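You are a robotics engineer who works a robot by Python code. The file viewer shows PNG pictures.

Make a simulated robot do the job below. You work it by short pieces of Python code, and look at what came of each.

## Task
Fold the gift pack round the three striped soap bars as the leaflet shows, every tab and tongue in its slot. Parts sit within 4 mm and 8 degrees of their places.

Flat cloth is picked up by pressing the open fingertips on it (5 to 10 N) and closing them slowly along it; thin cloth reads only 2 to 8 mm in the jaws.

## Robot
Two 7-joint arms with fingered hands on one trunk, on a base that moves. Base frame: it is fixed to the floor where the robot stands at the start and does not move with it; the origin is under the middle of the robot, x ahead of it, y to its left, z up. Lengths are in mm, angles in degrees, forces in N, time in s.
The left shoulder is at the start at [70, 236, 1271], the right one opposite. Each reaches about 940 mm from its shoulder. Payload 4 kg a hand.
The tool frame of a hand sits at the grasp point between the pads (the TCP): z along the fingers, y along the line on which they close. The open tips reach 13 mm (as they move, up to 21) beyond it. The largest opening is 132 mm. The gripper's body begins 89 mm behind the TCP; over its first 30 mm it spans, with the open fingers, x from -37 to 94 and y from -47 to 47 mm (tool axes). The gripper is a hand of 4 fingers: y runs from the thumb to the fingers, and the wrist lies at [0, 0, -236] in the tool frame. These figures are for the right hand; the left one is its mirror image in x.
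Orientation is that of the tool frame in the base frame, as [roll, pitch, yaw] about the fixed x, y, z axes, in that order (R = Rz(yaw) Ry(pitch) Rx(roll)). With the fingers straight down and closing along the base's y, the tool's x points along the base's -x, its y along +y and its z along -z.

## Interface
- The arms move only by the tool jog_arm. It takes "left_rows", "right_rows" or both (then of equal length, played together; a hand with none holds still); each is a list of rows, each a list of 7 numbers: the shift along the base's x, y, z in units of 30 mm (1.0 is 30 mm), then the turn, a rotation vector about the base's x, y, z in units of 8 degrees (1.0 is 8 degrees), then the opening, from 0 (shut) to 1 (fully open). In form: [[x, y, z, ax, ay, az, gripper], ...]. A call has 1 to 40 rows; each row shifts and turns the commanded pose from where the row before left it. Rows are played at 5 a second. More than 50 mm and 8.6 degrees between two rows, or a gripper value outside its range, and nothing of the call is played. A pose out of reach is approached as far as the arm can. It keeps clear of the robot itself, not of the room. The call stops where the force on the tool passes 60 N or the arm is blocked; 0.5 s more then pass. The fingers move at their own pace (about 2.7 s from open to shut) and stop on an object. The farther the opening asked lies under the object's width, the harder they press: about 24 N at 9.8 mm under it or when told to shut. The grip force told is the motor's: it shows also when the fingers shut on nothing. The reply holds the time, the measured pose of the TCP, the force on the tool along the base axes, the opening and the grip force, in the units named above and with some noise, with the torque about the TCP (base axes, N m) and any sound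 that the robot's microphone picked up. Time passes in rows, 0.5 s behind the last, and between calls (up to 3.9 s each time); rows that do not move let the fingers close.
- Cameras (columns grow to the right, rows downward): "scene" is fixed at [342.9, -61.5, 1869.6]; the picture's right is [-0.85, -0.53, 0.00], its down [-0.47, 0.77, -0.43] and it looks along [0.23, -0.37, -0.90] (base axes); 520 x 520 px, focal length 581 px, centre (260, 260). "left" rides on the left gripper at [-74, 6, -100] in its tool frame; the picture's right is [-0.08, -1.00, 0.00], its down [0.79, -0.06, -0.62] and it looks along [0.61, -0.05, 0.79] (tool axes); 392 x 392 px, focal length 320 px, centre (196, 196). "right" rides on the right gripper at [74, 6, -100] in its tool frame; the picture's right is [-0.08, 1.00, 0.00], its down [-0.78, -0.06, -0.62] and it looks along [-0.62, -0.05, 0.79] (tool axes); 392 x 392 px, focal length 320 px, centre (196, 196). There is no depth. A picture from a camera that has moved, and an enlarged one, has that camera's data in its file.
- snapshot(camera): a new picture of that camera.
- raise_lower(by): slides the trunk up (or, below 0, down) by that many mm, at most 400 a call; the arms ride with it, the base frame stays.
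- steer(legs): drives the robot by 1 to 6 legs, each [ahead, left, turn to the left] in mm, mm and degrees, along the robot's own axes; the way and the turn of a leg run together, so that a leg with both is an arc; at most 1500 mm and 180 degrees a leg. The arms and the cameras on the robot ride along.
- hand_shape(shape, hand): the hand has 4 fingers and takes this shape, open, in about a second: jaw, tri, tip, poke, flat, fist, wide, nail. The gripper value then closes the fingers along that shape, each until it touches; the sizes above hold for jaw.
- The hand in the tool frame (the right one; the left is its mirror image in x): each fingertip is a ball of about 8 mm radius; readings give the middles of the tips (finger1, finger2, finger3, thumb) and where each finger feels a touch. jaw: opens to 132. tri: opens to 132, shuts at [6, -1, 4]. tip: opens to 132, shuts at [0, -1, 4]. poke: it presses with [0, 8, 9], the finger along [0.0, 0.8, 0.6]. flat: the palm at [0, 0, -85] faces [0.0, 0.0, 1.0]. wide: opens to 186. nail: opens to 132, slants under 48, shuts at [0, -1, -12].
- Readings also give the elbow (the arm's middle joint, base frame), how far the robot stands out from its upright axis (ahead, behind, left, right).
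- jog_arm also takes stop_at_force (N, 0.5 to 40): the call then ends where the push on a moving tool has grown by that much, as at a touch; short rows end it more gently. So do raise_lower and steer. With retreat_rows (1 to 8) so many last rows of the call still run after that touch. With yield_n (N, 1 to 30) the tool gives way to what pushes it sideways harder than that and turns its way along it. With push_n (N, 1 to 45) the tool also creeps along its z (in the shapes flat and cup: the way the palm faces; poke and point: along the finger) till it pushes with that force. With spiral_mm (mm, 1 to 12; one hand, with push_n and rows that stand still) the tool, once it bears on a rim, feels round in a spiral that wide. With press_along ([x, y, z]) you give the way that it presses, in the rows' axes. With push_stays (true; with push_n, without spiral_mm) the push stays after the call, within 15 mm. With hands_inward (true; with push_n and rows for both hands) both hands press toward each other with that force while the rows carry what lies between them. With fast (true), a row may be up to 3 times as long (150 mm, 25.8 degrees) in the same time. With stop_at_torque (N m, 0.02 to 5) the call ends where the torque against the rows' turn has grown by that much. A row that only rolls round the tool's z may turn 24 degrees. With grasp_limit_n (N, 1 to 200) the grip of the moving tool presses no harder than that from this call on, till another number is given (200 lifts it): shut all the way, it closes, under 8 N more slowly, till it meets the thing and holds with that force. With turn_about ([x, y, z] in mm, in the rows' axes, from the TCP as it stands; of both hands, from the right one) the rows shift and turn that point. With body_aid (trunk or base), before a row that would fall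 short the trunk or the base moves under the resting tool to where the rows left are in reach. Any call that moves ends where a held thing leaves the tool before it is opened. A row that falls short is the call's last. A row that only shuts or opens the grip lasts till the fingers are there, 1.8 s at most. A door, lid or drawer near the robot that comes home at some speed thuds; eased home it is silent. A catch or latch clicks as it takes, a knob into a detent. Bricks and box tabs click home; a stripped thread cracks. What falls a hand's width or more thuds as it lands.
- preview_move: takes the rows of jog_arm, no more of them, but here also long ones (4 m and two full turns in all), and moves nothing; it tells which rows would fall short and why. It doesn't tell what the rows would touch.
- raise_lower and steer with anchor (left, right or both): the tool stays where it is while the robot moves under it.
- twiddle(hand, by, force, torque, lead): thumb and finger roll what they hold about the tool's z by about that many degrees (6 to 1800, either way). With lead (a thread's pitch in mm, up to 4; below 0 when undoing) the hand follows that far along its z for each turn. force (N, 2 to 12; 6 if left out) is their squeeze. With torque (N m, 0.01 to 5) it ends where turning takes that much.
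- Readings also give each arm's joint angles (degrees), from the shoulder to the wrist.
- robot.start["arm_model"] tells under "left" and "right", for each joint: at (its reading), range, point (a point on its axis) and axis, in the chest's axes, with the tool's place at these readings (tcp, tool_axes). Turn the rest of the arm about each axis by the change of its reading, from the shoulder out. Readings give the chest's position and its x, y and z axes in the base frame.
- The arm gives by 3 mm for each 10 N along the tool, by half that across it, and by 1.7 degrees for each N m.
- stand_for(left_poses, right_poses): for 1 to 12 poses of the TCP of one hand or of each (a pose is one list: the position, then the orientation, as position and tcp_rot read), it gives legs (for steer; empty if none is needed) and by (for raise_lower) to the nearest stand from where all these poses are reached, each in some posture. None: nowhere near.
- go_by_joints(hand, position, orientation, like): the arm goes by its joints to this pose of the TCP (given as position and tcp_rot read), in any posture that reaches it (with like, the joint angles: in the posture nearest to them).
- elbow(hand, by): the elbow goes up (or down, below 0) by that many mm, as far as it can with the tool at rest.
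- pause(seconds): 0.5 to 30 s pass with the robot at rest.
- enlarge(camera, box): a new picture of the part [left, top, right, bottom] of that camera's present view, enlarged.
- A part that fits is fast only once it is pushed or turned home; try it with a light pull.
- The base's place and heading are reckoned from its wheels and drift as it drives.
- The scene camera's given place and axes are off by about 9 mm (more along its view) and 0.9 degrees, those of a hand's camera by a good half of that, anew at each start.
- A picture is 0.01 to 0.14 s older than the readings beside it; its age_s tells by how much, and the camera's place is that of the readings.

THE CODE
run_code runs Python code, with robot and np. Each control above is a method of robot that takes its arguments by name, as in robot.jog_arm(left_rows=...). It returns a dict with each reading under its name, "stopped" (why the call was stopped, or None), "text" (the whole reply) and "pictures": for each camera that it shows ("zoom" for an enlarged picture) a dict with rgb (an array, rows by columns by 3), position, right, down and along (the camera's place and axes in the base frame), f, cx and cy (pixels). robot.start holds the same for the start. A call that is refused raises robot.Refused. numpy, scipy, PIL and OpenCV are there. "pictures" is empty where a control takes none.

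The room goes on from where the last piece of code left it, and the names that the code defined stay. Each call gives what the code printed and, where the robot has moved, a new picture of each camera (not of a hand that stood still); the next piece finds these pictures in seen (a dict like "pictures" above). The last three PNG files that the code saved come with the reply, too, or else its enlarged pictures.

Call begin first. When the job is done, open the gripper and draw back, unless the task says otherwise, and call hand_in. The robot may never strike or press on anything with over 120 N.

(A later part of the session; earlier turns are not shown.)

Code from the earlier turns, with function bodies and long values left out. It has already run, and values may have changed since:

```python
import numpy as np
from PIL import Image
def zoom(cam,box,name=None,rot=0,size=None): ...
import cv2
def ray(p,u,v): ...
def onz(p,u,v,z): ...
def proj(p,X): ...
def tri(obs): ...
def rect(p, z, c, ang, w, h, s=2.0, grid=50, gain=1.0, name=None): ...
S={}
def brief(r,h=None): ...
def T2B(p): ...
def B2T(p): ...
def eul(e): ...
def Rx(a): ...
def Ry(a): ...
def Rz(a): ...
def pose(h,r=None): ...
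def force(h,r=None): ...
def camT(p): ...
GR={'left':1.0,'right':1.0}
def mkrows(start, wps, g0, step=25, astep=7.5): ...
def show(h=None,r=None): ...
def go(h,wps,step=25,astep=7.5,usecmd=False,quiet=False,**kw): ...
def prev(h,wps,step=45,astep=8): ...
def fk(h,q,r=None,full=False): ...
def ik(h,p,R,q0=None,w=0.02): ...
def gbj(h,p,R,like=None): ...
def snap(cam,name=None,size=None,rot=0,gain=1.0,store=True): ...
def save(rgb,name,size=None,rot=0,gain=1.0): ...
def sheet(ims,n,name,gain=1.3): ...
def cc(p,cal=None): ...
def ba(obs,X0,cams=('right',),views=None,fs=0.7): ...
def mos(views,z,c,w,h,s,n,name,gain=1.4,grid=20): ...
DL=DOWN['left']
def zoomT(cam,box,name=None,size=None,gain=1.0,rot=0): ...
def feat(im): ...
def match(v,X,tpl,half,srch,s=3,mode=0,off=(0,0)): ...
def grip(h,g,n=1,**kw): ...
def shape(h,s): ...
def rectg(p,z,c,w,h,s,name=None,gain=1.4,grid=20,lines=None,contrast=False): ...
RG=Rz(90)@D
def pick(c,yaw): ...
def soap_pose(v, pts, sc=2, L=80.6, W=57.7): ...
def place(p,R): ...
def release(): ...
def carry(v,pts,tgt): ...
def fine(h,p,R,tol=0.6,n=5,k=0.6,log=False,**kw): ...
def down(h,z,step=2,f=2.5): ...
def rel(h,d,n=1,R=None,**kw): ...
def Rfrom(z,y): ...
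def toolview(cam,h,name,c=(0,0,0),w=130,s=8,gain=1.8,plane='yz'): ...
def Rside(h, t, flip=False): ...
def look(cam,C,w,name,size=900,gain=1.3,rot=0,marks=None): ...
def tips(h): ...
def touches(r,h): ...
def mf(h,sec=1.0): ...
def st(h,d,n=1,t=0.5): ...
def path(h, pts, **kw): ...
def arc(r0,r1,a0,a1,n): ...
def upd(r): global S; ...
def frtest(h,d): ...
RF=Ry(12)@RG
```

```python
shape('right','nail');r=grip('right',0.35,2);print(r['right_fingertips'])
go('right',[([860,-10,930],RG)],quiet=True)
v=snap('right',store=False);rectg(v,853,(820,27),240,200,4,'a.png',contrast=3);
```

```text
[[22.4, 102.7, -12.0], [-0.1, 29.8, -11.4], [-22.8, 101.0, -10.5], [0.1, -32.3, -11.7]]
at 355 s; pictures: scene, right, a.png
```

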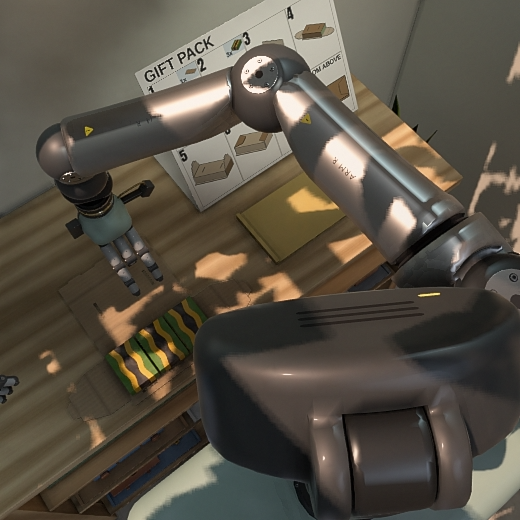

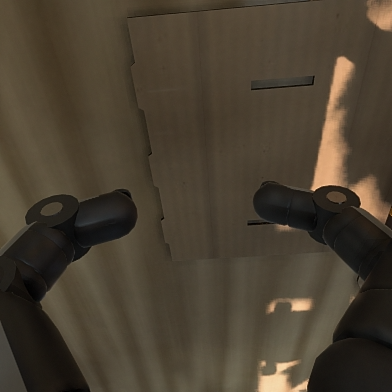

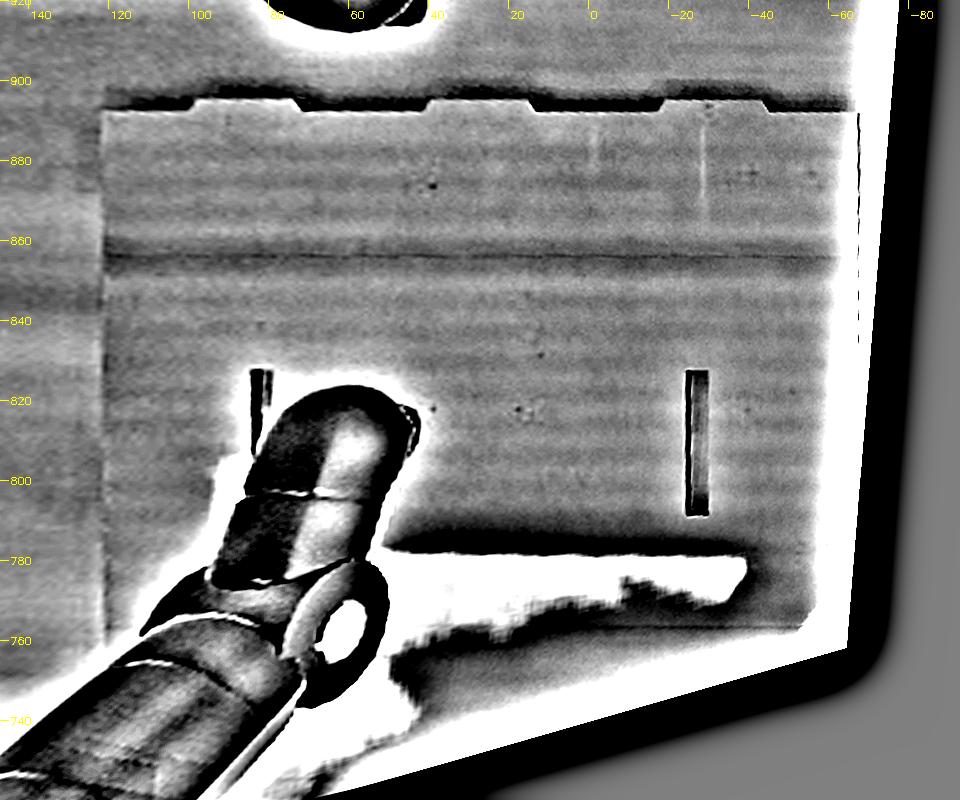

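```python
RN=Ry(7)@RG
go('right',[([872,27,875],RN)],quiet=True)
fine('right',[872,27,861],RN,tol=1,k=0.5)
r=down('right',842,1,2);print(mf('right'),pose('right')[0].round(1),tips('right')[3].round(1),touches(S,'right'))
r=grip('right',0.0,8,grasp_limit_n=1.3);show('right')
print(mf('right'),tips('right').round(1),S['right_fingertips'],touches(S,'right'),S['right_gripper_force'])
look('left',[880,27,862],80,'a.png',rot=180);
```

```text
[-0.14 -0.37  1.24] [869.7  27.8 852.3] [904.7  27.6 860.4] [None, None, None, [903.7, 27.7, 851.5]]
t=371.1 stopped=None
 right: p=[870.3  27.6 852.4] z=[-0.124  0.002 -0.992] y=[-0.992  0.003  0.124] F=[ 1.5  0.2 -0.3] gap=7.5 gf=1.8 q=[  85  -15 -128   36  -66   32  -33]
   ["right joints allow a turn about the tool's z of: [100.0, -160.0]"]
[ 0.95  0.23 -0.22] [[773.9   5.1 873.9]
 [867.   27.  864.2]
 [776.   51.3 871.1]
 [894.7  27.6 861.6]] [[22.8, 98.3, -9.5], [0.6, 4.8, -11.3], [-23.4, 96.0, -6.8], [-0.1, -23.0, -12.1]] [None, None, None, [887.3, 26.8, 852.3]] 1.2
at 374 s; pictures: scene, right, a.png
```

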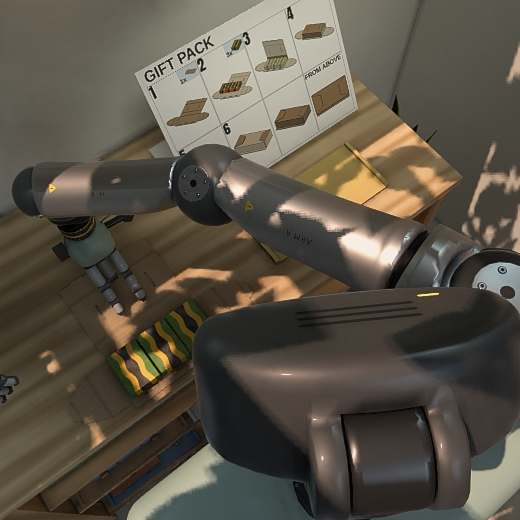

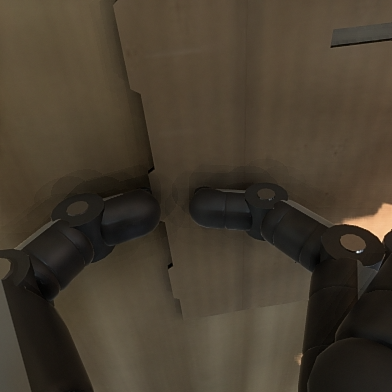

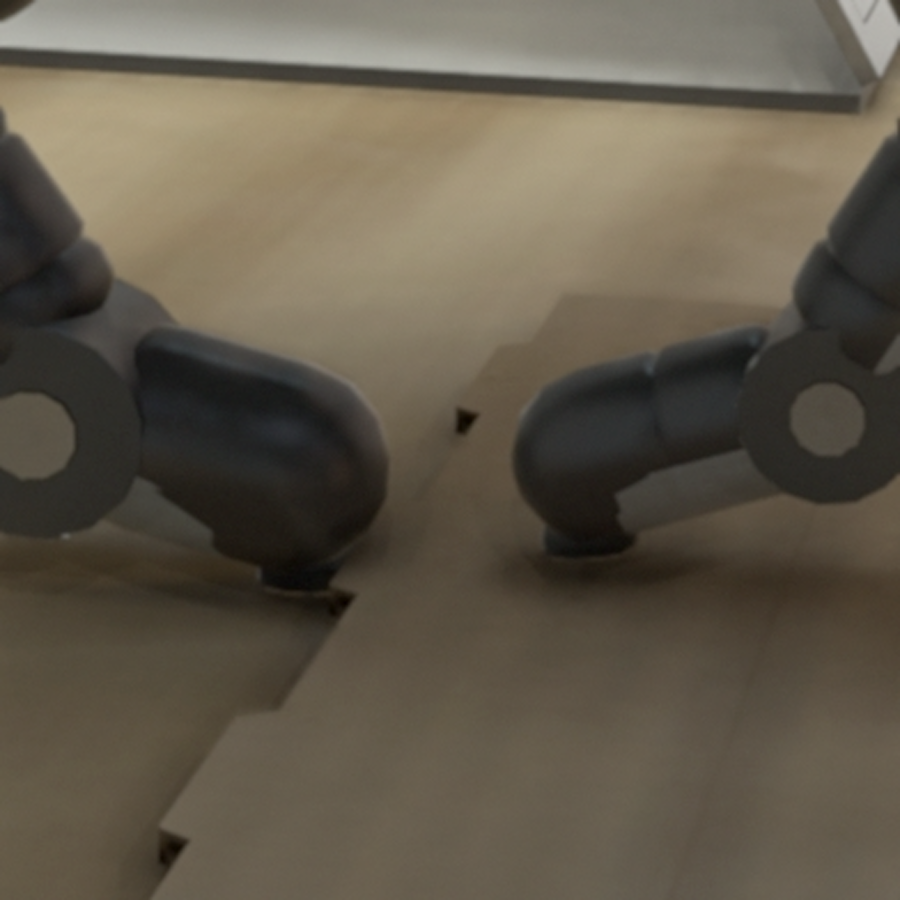

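```python
for i in range(4):
    f=st('right',[0,0,-0.7])
    if f[2]>0.6: break
for d in ([0,0,3],[0,0,3],[-0.3,0,4]):
    f=st('right',d,n=2);print(S['right_fingertips'][3])
look('left',[880,27,862],80,'a.png',rot=180);
```

```text
[869.8  27.6 850.4] [ 1.19 -0.2   0.24] [None, None, None, [887.4, 27.3, 851.3]]
[869.8  27.6 850.4] [ 0.44 -0.37  0.11] [None, None, None, [887.8, 27.3, 851.7]]
[871.5  28.4 849.9] [ 1.66 -0.01  2.31] [None, None, None, [892.8, 28.0, 851.8]]
[871.2  28.5 852.2] [1.65 0.61 0.04] [None, None, None, [885.8, 28.1, 853.7]]
[0.2, -20.5, -11.8]
[870.8  27.7 855.9] [ 1.43 -0.11 -0.15] [None, None, None, [883.1, 28.6, 856.7]]
[-0.1, -18.1, -11.8]
[869.1  29.  858.6] [-0.05  0.09  0.12] None
[0.3, -15.5, -12.0]
at 386 s; pictures: scene, right, a.png
```

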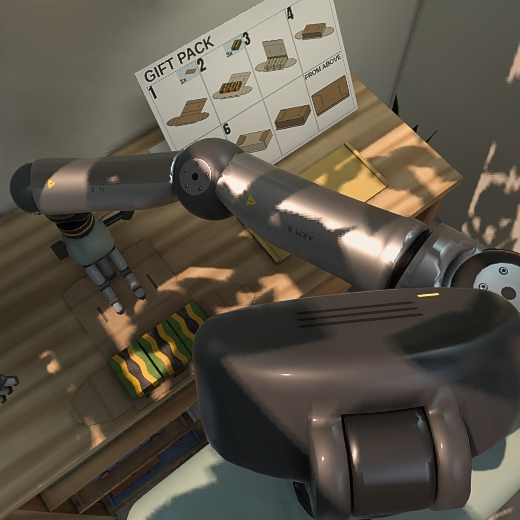

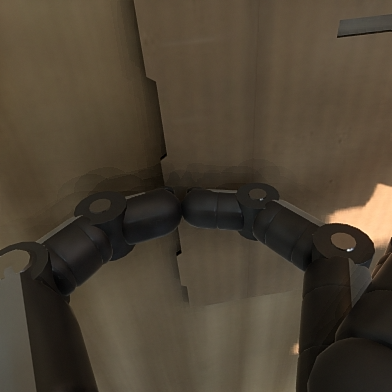

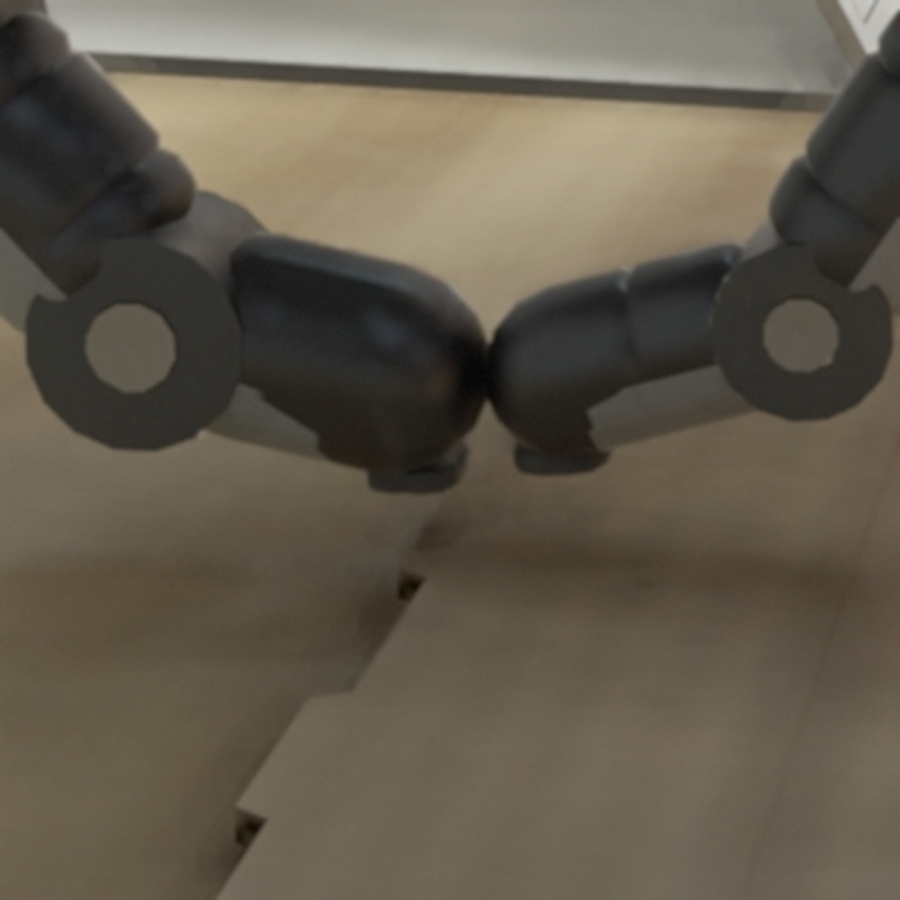

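```python
rel('right',[0,0,20],2);r=grip('right',0.35,2,grasp_limit_n=200)
go('right',[([800,-30,960],RG)],quiet=True)
v=snap('right',store=False);rectg(v,853,(790,27),260,240,4,'a.png',contrast=3)
look('left',[770,121,860],300,'b.png',rot=180)
go('right',[([850,-20,930],RG)],quiet=True)
RH=Ry(-30)@DL;print(RH.round(2))
prev('left',[([700,250,1000],Rside('left',10)),([640,100,980],DL),([655,27,890],RH)])
```

```text
[[ 0.87 -0.    0.5 ]
 [ 0.   -1.   -0.  ]
 [ 0.5   0.   -0.87]]
every row is in reach
left fingertips at the last pose, as now bent (base frame): [[583.0, -261.0, 874.0], [602.0, -268.0, 886.0], [620.0, -274.0, 897.0], [652.0, -126.0, 887.0]]
at 391 s; pictures: scene, right, a.png, b.png
```

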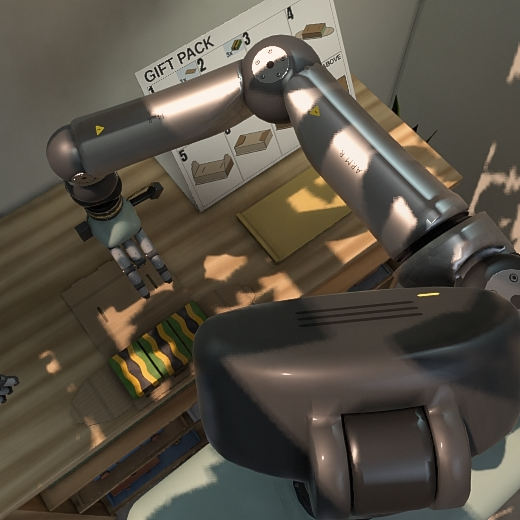

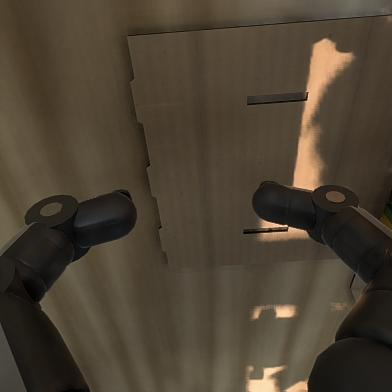

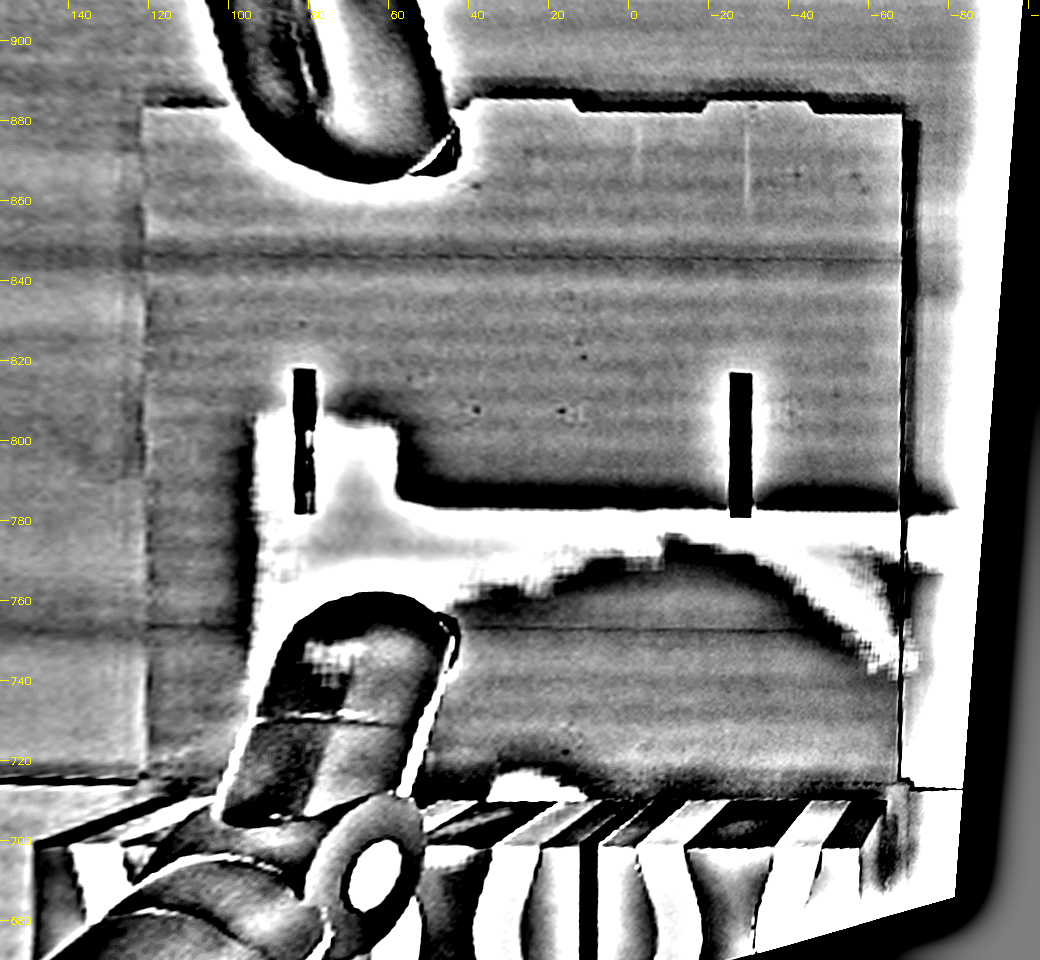

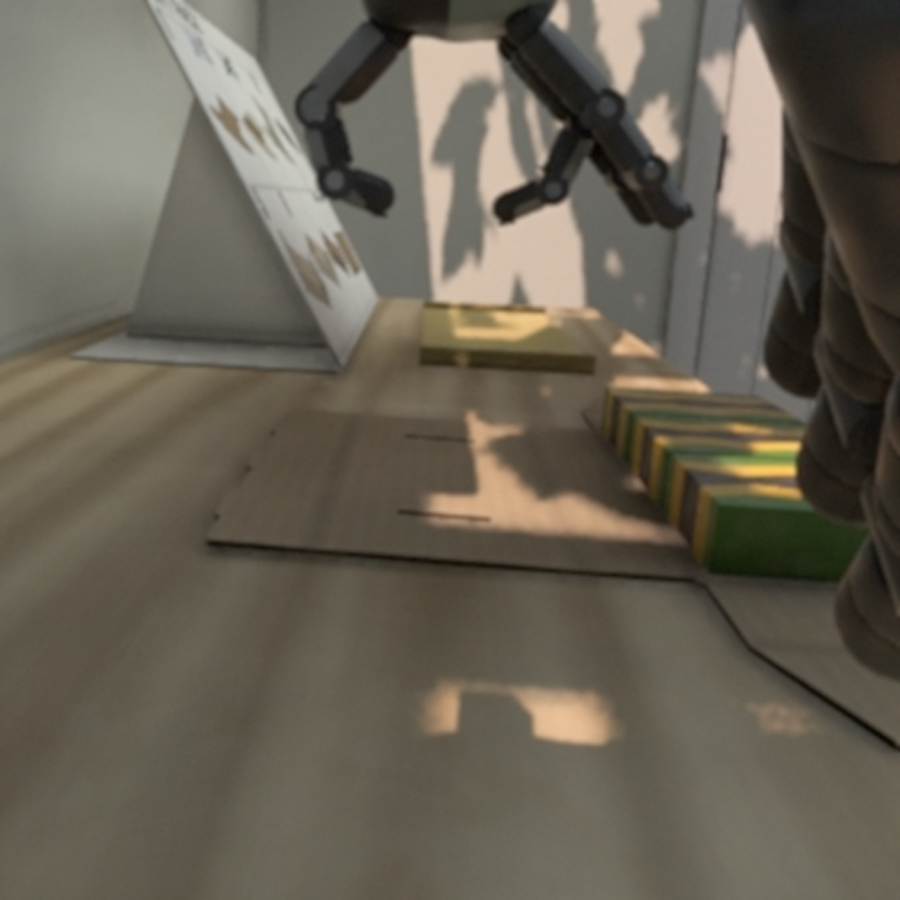

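```python
go('left',[([700,250,1000],Rside('left',10)),([640,100,980],DL)],quiet=True)
r=shape('left','poke');GR['left']=0.0;print(r['left_fingertips'],r['left_finger_gap'])
go('left',[([658,31,905],RH)]);print(tips('left').round(1),S['left_fingertips'])
r=down('left',870,1.5,3);show('left');print(mf('left'),touches(S,'left'))
```

```text
[[-23.0, 8.8, -30.1], [-0.5, 10.3, -31.3], [23.8, 10.0, -30.2], [-0.2, 4.3, 2.1]] 0.0
t=398.3 stopped=None
 left: p=[659.3  32.  902.1] z=[ 0.5    0.004 -0.866] y=[ 0.001 -1.    -0.005] F=[-0.2 -0.4  0. ] gap=0.0 gf=0.0 q=[ 101   -9 -128  129  -74  -36  140]
   ["left joints allow a turn about the tool's z of: [160.0, -30.0]"]
[[623.4  20.9 919. ]
 [643.2  21.1 930.7]
 [662.7  21.3 943.5]
 [660.9  31.4 899.8]] [[-22.6, 11.0, -32.6], [0.4, 10.8, -32.9], [23.6, 10.5, -34.2], [0.2, 0.6, 2.8]]
t=400.5 stopped=stopped in row 8 (left hand): the force on the tool changed by as much as was asked; the commanded pose now lies on the row's line, as far along as the tool got
 left: p=[658.8  32.5 894. ] z=[ 0.498  0.005 -0.867] y=[ 0.003 -1.    -0.005] F=[-0.2 -0.5  1.3] gap=0.0 gf=0.1 q=[ 100   -9 -129  128  -74  -37  139]
   ["left joints allow a turn about the tool's z of: [150.0, -30.0]", "stopped in row 8 (left hand): the force on the tool changed by as much as was asked; the commanded pose now lies on the row's line, as far along as the tool got"]
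[-0.73 -0.3   2.28] [None, None, None, [660.7, 29.8, 878.0]]
at 401 s; pictures: scene, left
```

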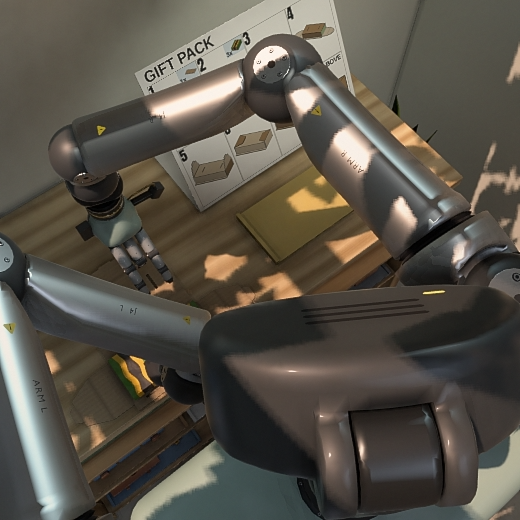

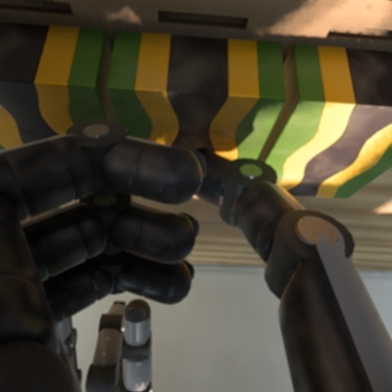

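```python
for i in range(10):
    f=st('left',[0,0,-1])
    if f[2]>9.5: break
RN=Ry(6)@RG
go('right',[([862,26.5,875],RN)],quiet=True)
fine('right',[862,26.5,860],RN,tol=1,k=0.5)
r=down('right',842,1,2);print(mf('right'),pose('right')[0].round(1),tips('right')[3].round(1),touches(S,'right'),B2T(S['left_mean force']).round(1))
look('right',[880,27,853],80,'a.png');
```

```text
[659.   32.5 893.6] [-0.32  0.1   3.72] [None, None, None, [661.1, 29.5, 878.4]]
[658.9  32.4 893.8] [-0.48 -0.62  4.57] [None, None, None, [660.7, 29.4, 878.7]]
[658.3  32.3 894.2] [0.96 0.43 9.74] [None, None, None, [660.8, 30.2, 877.2]]
[-0.3   0.43  2.55] [862.7  25.2 848.3] [896.9  25.  857.7] [None, None, None, [897.0, 24.9, 847.7]] [-0.4 -0.1  1.8]
at 413 s; pictures: scene, right, a.png
```

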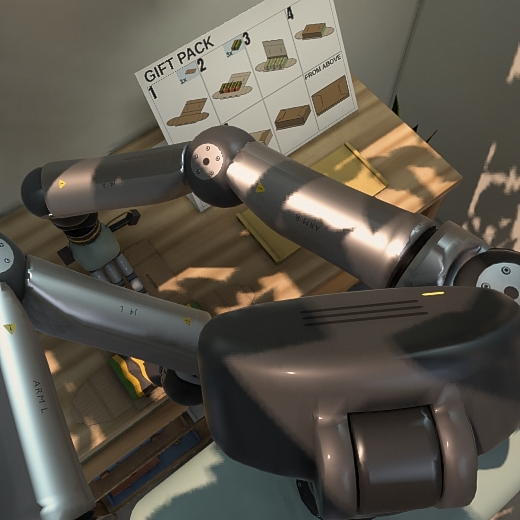

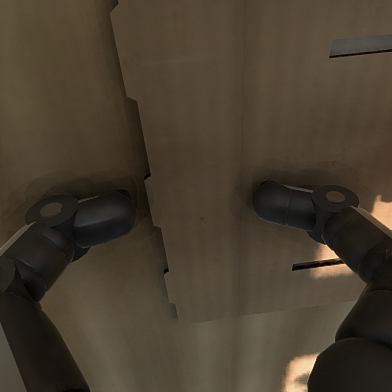

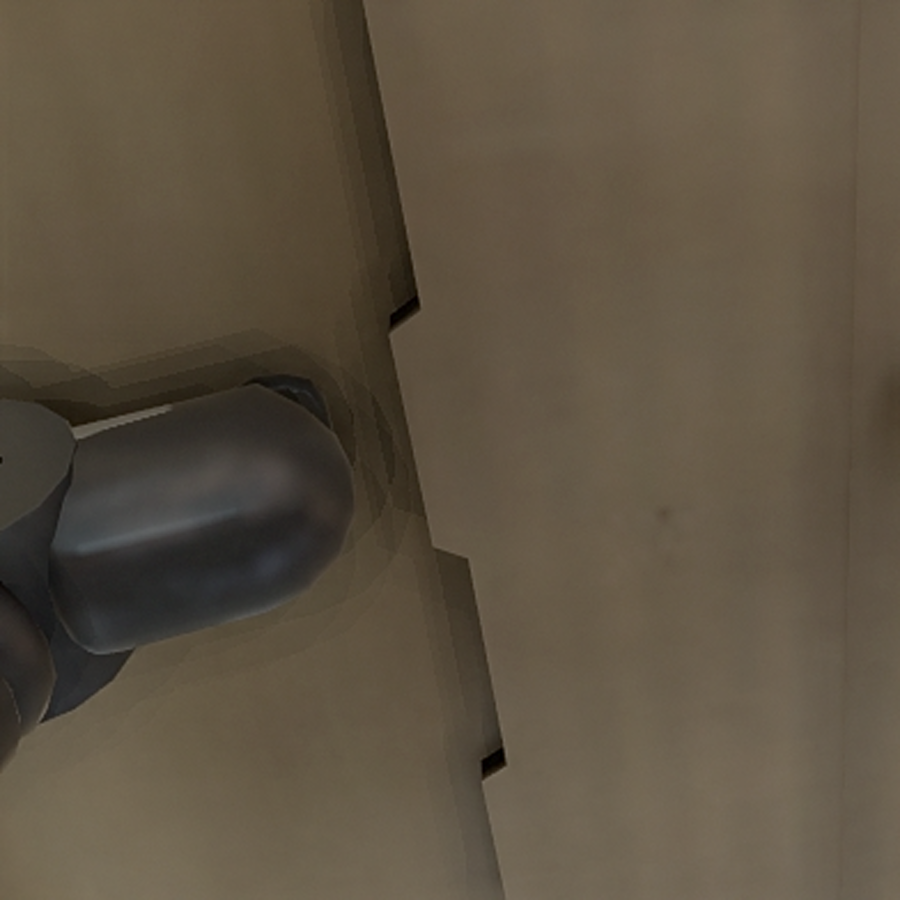

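```python
def hold(h,n=12,rows=6,d=(0,0,-1)):
    r=upd(robot.jog_arm(**{h+'_rows':[[0,0,0,0,0,0,GR[h]]]*rows},push_n=n,push_stays=True,press_along=[float(x) for x in T2B(d)]));show(h,r);return r
hold('left',12)
def st(h,d,n=1,t=0.5):
    r=rel(h,d,n);f=mf(h,t);o='left' if h=='right' else 'right'
    print(pose(h)[0].round(1),f,touches(S,h),'| other',B2T(S[o+'_mean force']).round(1));return f
st('right',[-2,0,0]);st('right',[-1.5,0,0])
r=grip('right',0.0,6,grasp_limit_n=3);show('right')
print(mf('right'),tips('right')[3].round(1),S['right_fingertips'],touches(S,'right'),S['right_gripper_force'],B2T(S['left_mean force']).round(1))
look('right',[880,27,853],80,'a.png');
```

```text
t=415.2 stopped=None
 left: p=[659.6  33.7 893.1] z=[ 0.508 -0.002 -0.862] y=[-0.003 -1.    -0.   ] F=[ 0.2  3.6 12.1] gap=0.0 gf=0.1 q=[ 100  -10 -129  128  -74  -38  140]
   ["left joints allow a turn about the tool's z of: [150.0, -30.0]"]
[861.7  24.4 852.8] [ 1.02 -0.19  4.46] [None, None, None, [895.7, 24.3, 851.3]] | other [-0.   3.9 11.3]
[861.8  26.2 852. ] [1.46 0.3  4.59] [None, None, None, [895.7, 26.4, 850.7]] | other [ 0.   3.5 11.4]
t=423.5 stopped=None
 right: p=[861.9  25.2 851.8] z=[-0.103 -0.001 -0.995] y=[-0.995  0.004  0.103] F=[ 5.1 -0.   1.6] gap=8.3 gf=3.1 q=[  87  -11 -125   45  -65   26  -29]
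   ["right joints allow a turn about the tool's z of: [220.0, -160.0]"]
[6.02 0.73 1.72] [888.7  25.  861.4] [[23.4, 90.4, -3.5], [0.0, 4.3, -12.5], [-22.5, 91.2, -3.8], [0.1, -25.7, -12.2]] [None, None, None, [881.8, 25.4, 852.3]] 3.0 [-1.   3.8 12. ]
at 427 s; pictures: scene, right, a.png
```

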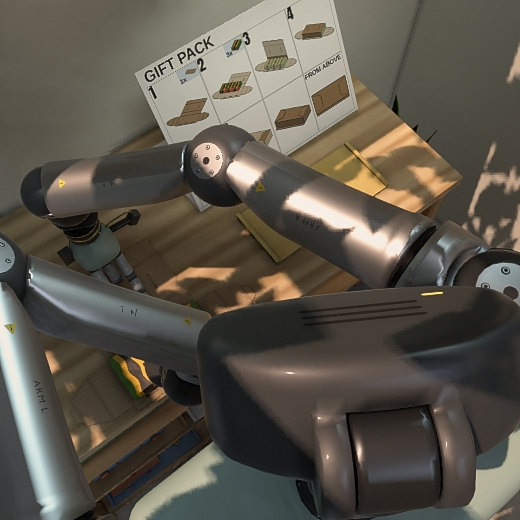

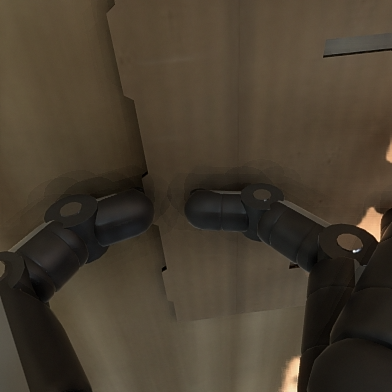

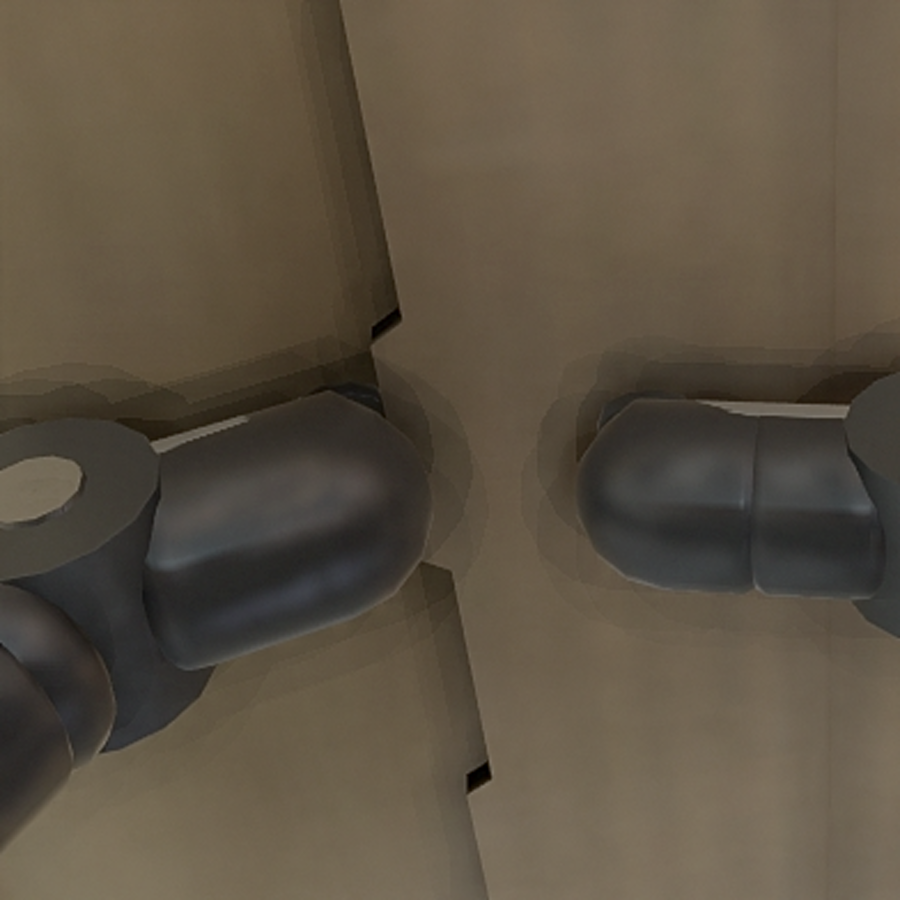

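```python
H1=np.array([715.0,26.5,852.0])
def rep(h='right',t=0.5):
    f=mf(h,t);tc=touches(S,h);o='left' if h=='right' else 'right'
    s=''
    if tc and tc[3]:
        d=np.array(tc[3])-H1;a=np.arctan2(d[2],d[0]);s=f"r={np.hypot(d[0],d[2]):.1f} ang={np.degrees(a):.1f} Ft={-f[0]*-np.sin(a)-f[2]*np.cos(a):.2f}"
    print(pose(h)[0].round(1),f,tc,S[h+'_fingertips'][3],s,'| other',B2T(S[o+'_mean force']).round(1));return tc
for a0,a1,n in [(0,4,3),(4,10,4),(10,20,6)]:
    path('right',arc(167,167,a0,a1,n));tc=rep()
    if not tc or not tc[3]: break
```

```text
[861.   24.7 858.7] [ 6.22 -0.33  0.17] [None, None, None, [882.3, 26.8, 857.9]] [-0.1, -25.7, -11.0] r=167.4 ang=2.0 Ft=0.05 | other [-1.1  3.2 12.1]
[858.2  24.5 878.6] [ 6.29 -0.5  -0.01] [None, None, None, [879.5, 26.4, 878.0]] [-0.1, -25.7, -11.0] r=166.5 ang=9.0 Ft=0.99 | other [-1.4  3.1 12.2]
[852.1  24.8 908. ] [5.21 0.18 1.  ] [None, None, None, [871.7, 26.0, 908.0]] [-0.8, -26.8, -12.0] r=166.4 ang=19.7 Ft=0.81 | other [-1.6  3.1 12. ]
at 436 s; pictures: scene, right
```

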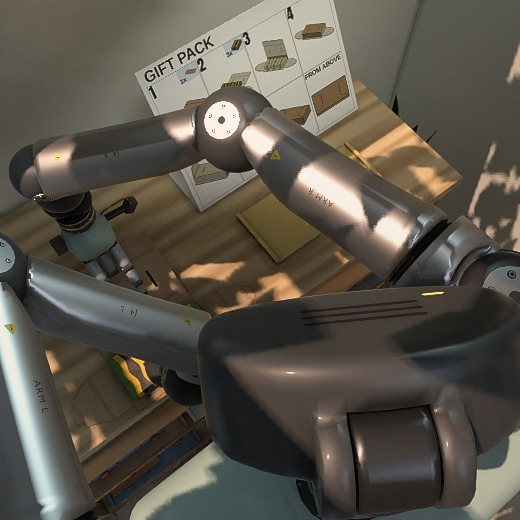

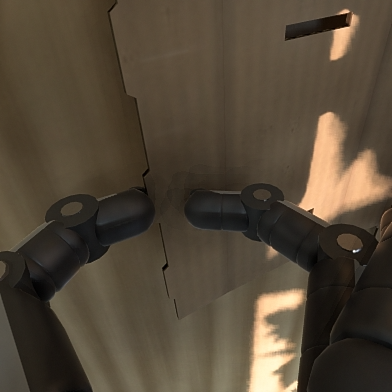

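```python
grip('right',0.0,1,grasp_limit_n=1.6);rep()
for a0,a1,n in [(20,30,6),(30,45,8),(45,60,8)]:
    path('right',arc(166.5,166.5,a0,a1,n));tc=rep()
    if not tc or not tc[3]: break
```

```text
[852.   24.8 908.1] [ 5.08 -0.25  1.23] [None, None, None, [872.9, 27.0, 907.4]] [0.0, -26.3, -11.2] r=167.3 ang=19.3 Ft=0.52 | other [-1.6  2.8 11.6]
[838.5  23.9 932.6] [5.05 0.13 2.16] [None, None, None, [858.4, 25.8, 933.2]] [-0.1, -24.9, -12.5] r=164.8 ang=29.5 Ft=0.61 | other [-1.8  2.6 11.7]
[809.2  25.2 968. ] [-0.04  0.25  0.03] None [0.3, -9.2, -11.7]  | other [-0.7  2.  11.5]
at 446 s; pictures: scene, right
```

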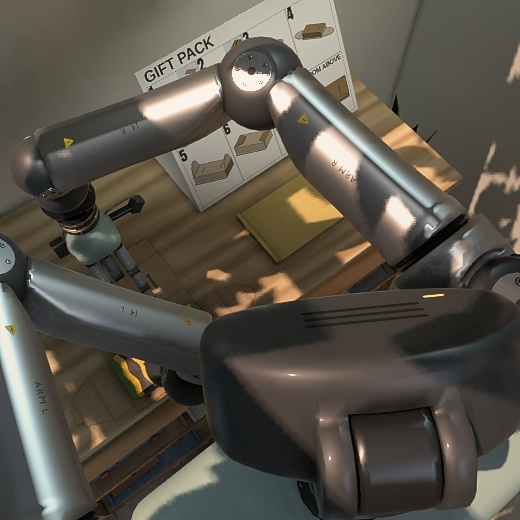

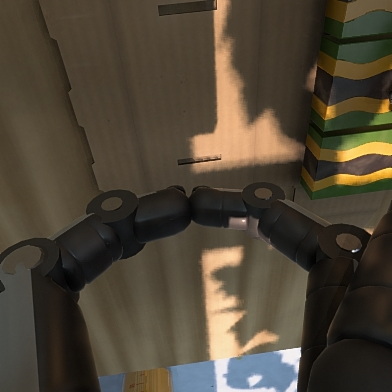

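```python
rel('left',[0,0,8],2);rel('left',[0,0,40],2)
go('left',[([640,100,980],DL),([680,250,1000],Rside('left',10)),([770,290,940],Rside('left',40))],quiet=True)
shape('left','jaw')
def side(cam,v0,name,c=(760,920),w=330,h=220,s=3.5,gain=1.3,lines=None,p=None):
    # picture rectified on the vertical plane v=v0; u to the left
    p=cc(p or snap(cam,store=False));W,H=int(w*s),int(h*s)
    uu,zz=np.meshgrid(c[0]-(np.arange(W)-W/2)/s,c[1]-(np.arange(H)-H/2)/s)
    X=np.stack([uu,0*uu+v0,zz],-1);m=proj(p,X).astype(np.float32)-.5
    im=cv2.remap(np.ascontiguousarray(p['rgb']),m[...,0],m[...,1],cv2.INTER_CUBIC);im=np.clip(255*(im/255.)**(1/gain),0,255).astype(np.uint8)
    P=lambda u,z:(int(round(W/2-(u-c[0])*s)),int(round(H/2-(z-c[1])*s)))
    g=20 if s<6 else 10
    for k in range(400,1300,g):
        x,_=P(k,0);_,y=P(0,k)
        if 0<=x<W: cv2.line(im,(x,0),(x,8),(255,255,0),1);cv2.putText(im,str(k),(x+2,18),0,0.35,(255,255,0))
        if 0<=y<H: cv2.line(im,(0,y),(8,y),(255,255,0),1);cv2.putText(im,str(k),(10,y+4),0,0.35,(255,255,0))
    for L in lines or []:
        for a,b in zip(L[:-1],L[1:]): cv2.line(im,P(*a),P(*b),(255,0,0),1)
    Image.fromarray(im).save(name)
side('left',120.5,'a.png')
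v=snap('right',store=False);rectg(v,853,(760,27),300,280,3,'b.png');
```

```text
at 455 s; pictures: scene, left, a.png, b.png
```

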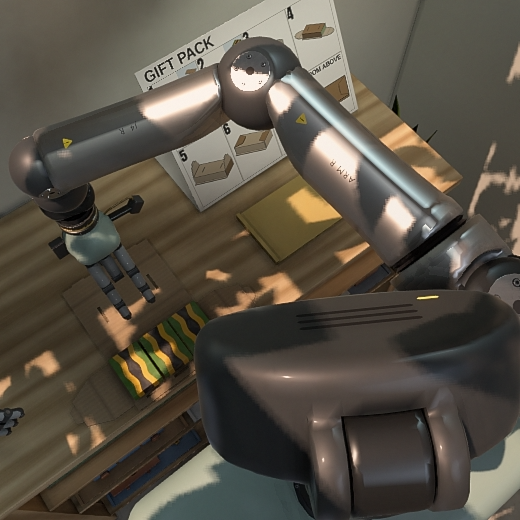

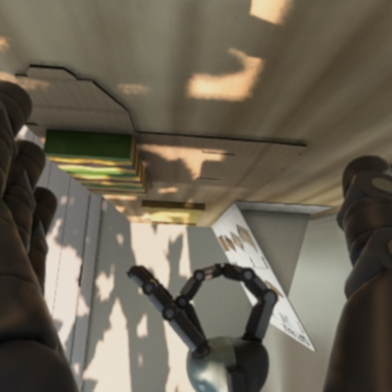

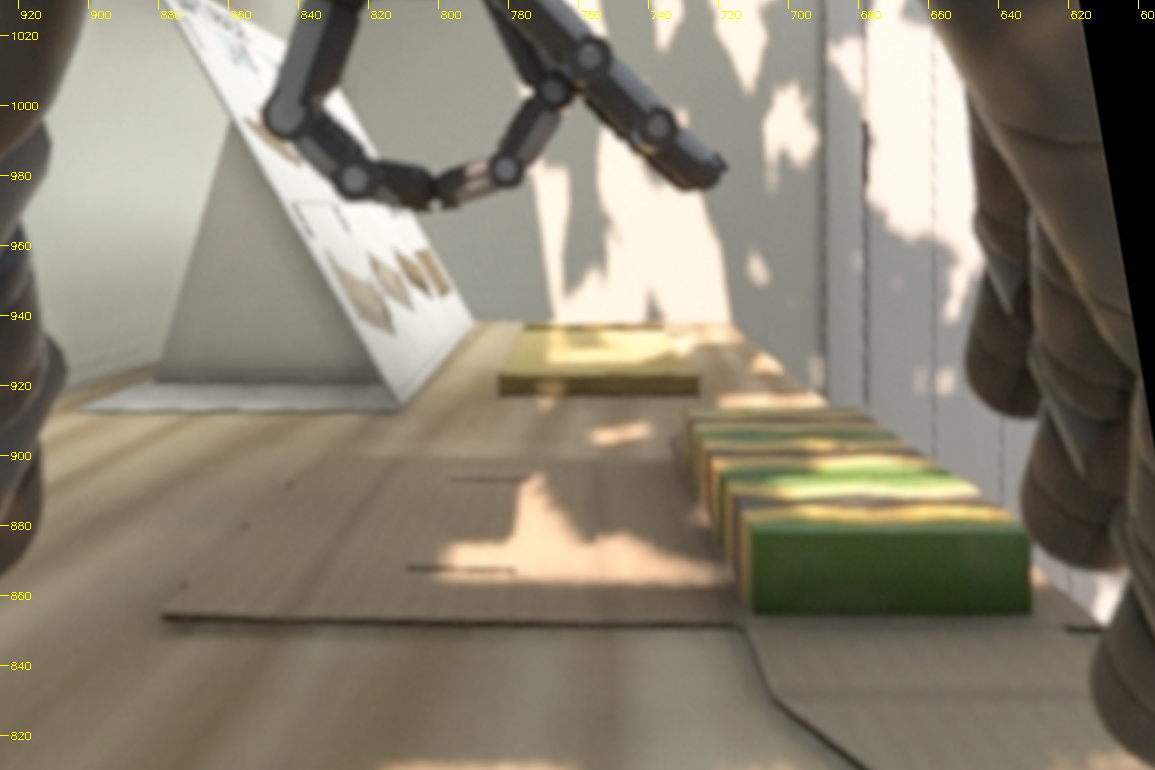

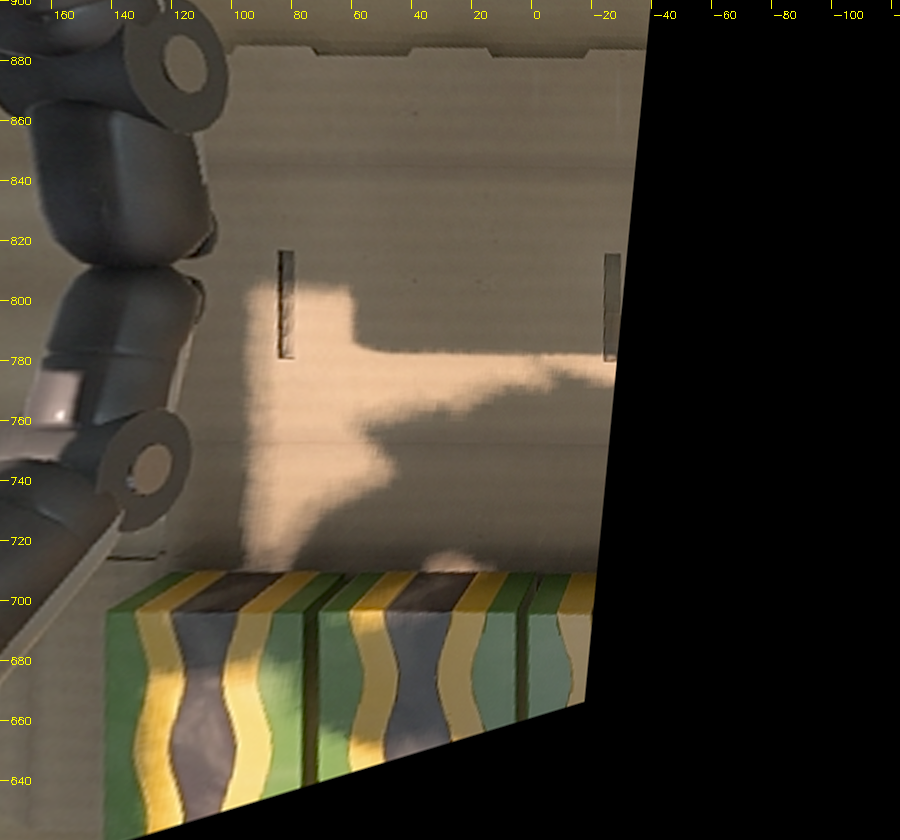

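```python
r=grip('right',0.35,2,grasp_limit_n=200)
go('right',[([862,26.5,900],RN)],quiet=True)
r=shape('left','poke');GR['left']=0.0
RS=Rside('left',35)
go('left',[([700,200,960],RS),([660,32,925],RS),([660,32,903],RS)],quiet=True);print(tips('left').round(1))
r=down('left',870,1.5,3);print(mf('left'),touches(S,'left'))
go('right',[([862,26.5,870],RN)],quiet=True)
fine('right',[861,26.5,860],RN,tol=1,k=0.5)
hold('left',12)
r=down('right',842,1,2);rep()
look('right',[880,27,853],80,'a.png');look('left',[800,27,870],300,'b.png',rot=180);
```

```text
[[648.8  70.  915.1]
 [648.1  52.  927.4]
 [647.5  33.2 940.5]
 [659.6  30.8 897.3]]
[ 0.24 -0.04  0.06] None
t=470.2 stopped=None
 left: p=[660.1  32.2 892.6] z=[ 0.008 -0.575 -0.818] y=[-1.    -0.003 -0.007] F=[ 0.9  0.8 12. ] gap=0.0 gf=0.1 q=[  86   45 -118  123  -30   -8  -23]
   ["left joints allow a turn about the tool's z of: [150.0, -200.0]"]
[861.4  26.7 850.9] [-0.37  0.3   0.15] [None, None, None, [894.8, 27.1, 851.0]] [-0.2, -33.0, -12.4] r=179.8 ang=-0.3 Ft=-0.15 | other [-2.6  1.2 11.7]
at 474 s; pictures: scene, right, left, a.png, b.png
```

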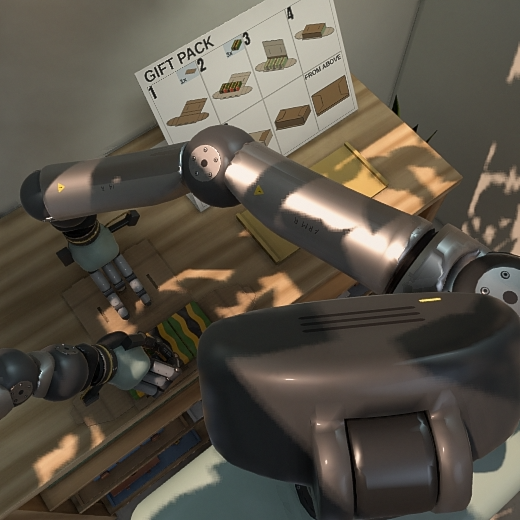

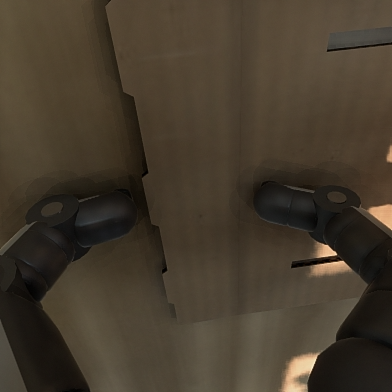

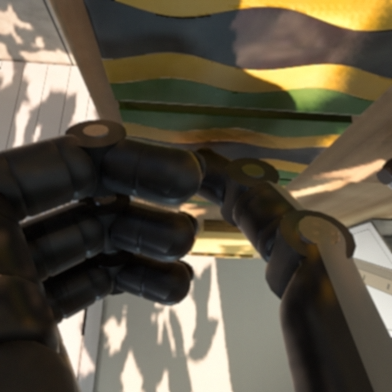

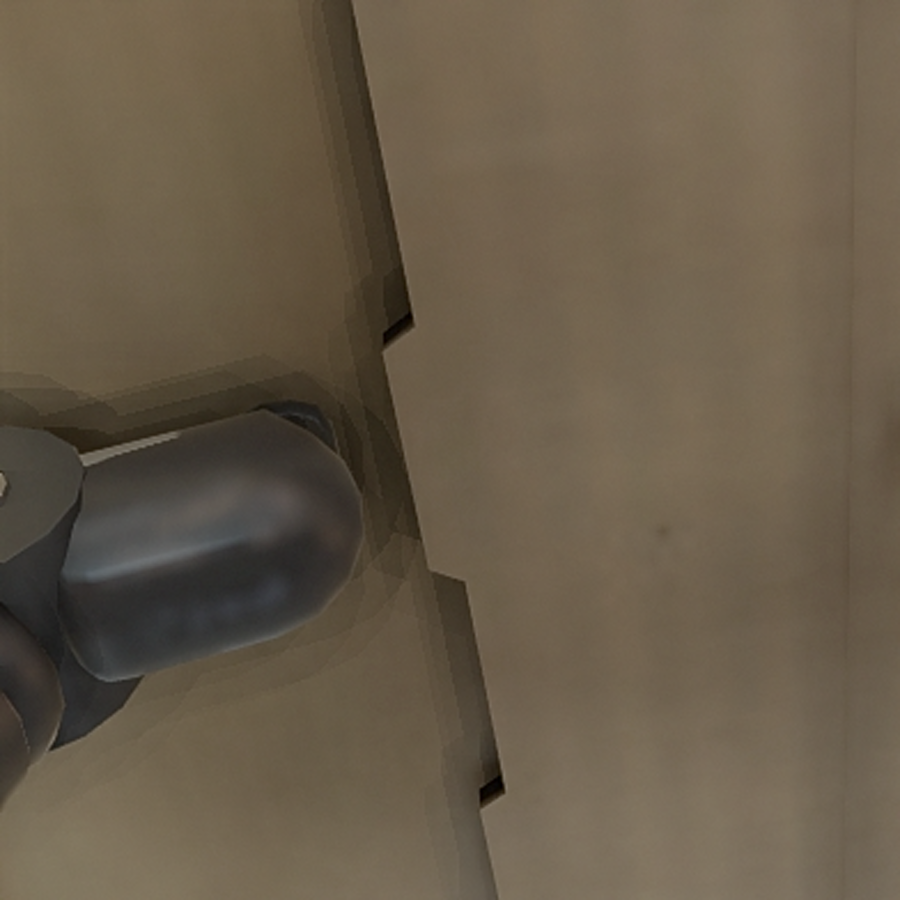

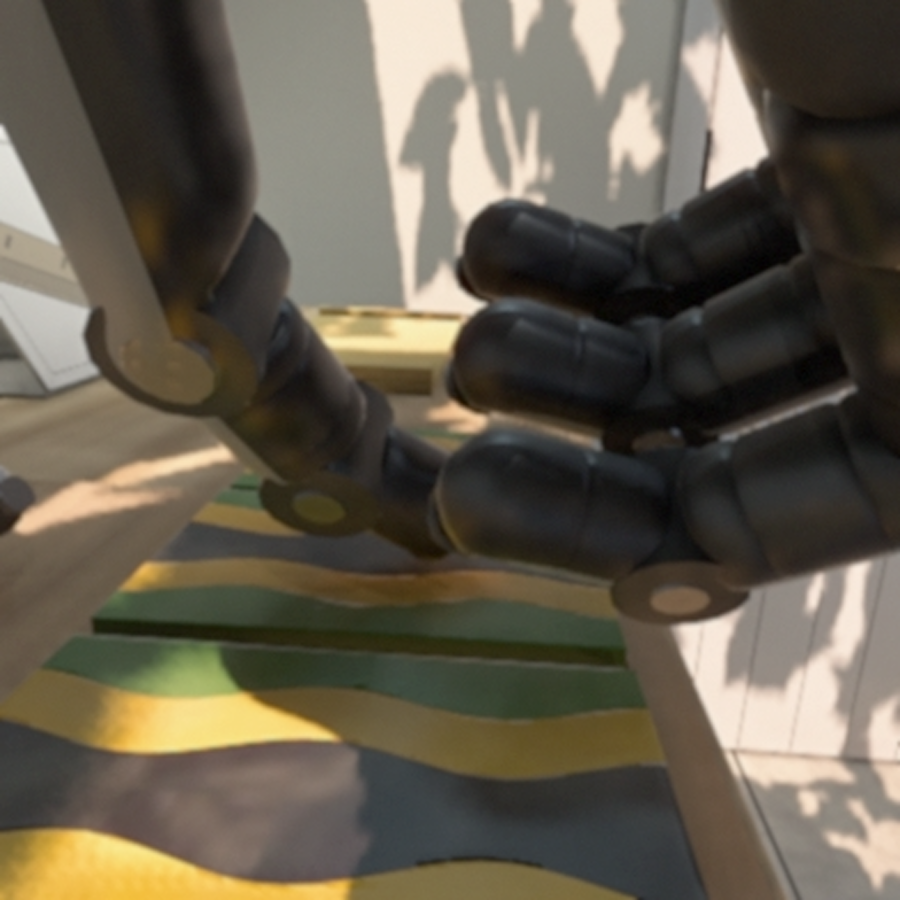

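```python
f=np.array([0,0,0.])
for i in range(12):
    dz=np.clip((f[2]-2.5)*0.2,-0.6,0.6)
    f=st('right',[-1,0,dz]);print('   tip',tips('right')[3].round(1))
    if f[0]-0.45*f[2]>2.0: break
look('right',[880,27,853],60,'a.png');
```

```text
[861.2  26.1 849.6] [0.39 0.38 0.31] [None, None, None, [895.6, 26.1, 848.4]] | other [-2.3  1.2 12.5]
   tip [894.5  25.7 857.4]
[859.5  26.6 850.7] [ 0.71 -0.15  1.47] [None, None, None, [894.3, 27.0, 850.6]] | other [-1.9  0.6 11.1]
   tip [892.9  26.1 858.6]
[859.2  26.7 850.5] [-0.19 -0.74  1.7 ] [None, None, None, [893.9, 26.4, 850.0]] | other [-0.2  1.  13.1]
   tip [893.   26.2 859.5]
[858.4  26.3 852.2] [ 0.68 -0.29  4.09] [None, None, None, [893.1, 26.5, 851.5]] | other [-1.3  0.9 11.4]
   tip [892.3  26.1 859.7]
[857.4  26.6 851.7] [1.76 0.04 4.21] [None, None, None, [892.0, 26.2, 850.5]] | other [-0.8  1.1 12.1]
   tip [891.3  26.4 859.2]
[856.8  27.1 850.9] [ 1.78 -0.13  4.46] [None, None, None, [890.7, 27.1, 849.5]] | other [-0.3  1.4 12.2]
   tip [890.7  26.9 858.4]
[856.8  26.9 851.9] [ 1.44 -0.41  4.33] [None, None, None, [888.6, 27.2, 851.3]] | other [-1.   0.6 11.6]
   tip [890.7  26.7 859.4]
[856.5  26.8 852. ] [ 2.21 -0.01  3.89] [None, None, None, [888.9, 26.5, 850.8]] | other [-0.7  1.2 12.5]
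   tip [890.2  26.7 859.4]
[855.8  26.4 852. ] [1.96 0.35 3.8 ] [None, None, None, [887.8, 26.4, 851.4]] | other [-0.8  1.  12.2]
   tip [889.4  26.  859.8]
[854.5  27.2 851.5] [2.88 1.07 3.21] [None, None, None, [885.5, 26.4, 851.8]] | other [-0.4  1.2 11.9]
   tip [889.2  27.1 859.5]
[853.1  26.9 852.5] [3.76 0.41 1.77] [None, None, None, [882.6, 28.2, 851.5]] | other [-0.7  1.4 12.3]
   tip [888.1  26.5 859. ]
at 485 s; pictures: scene, right, a.png
```

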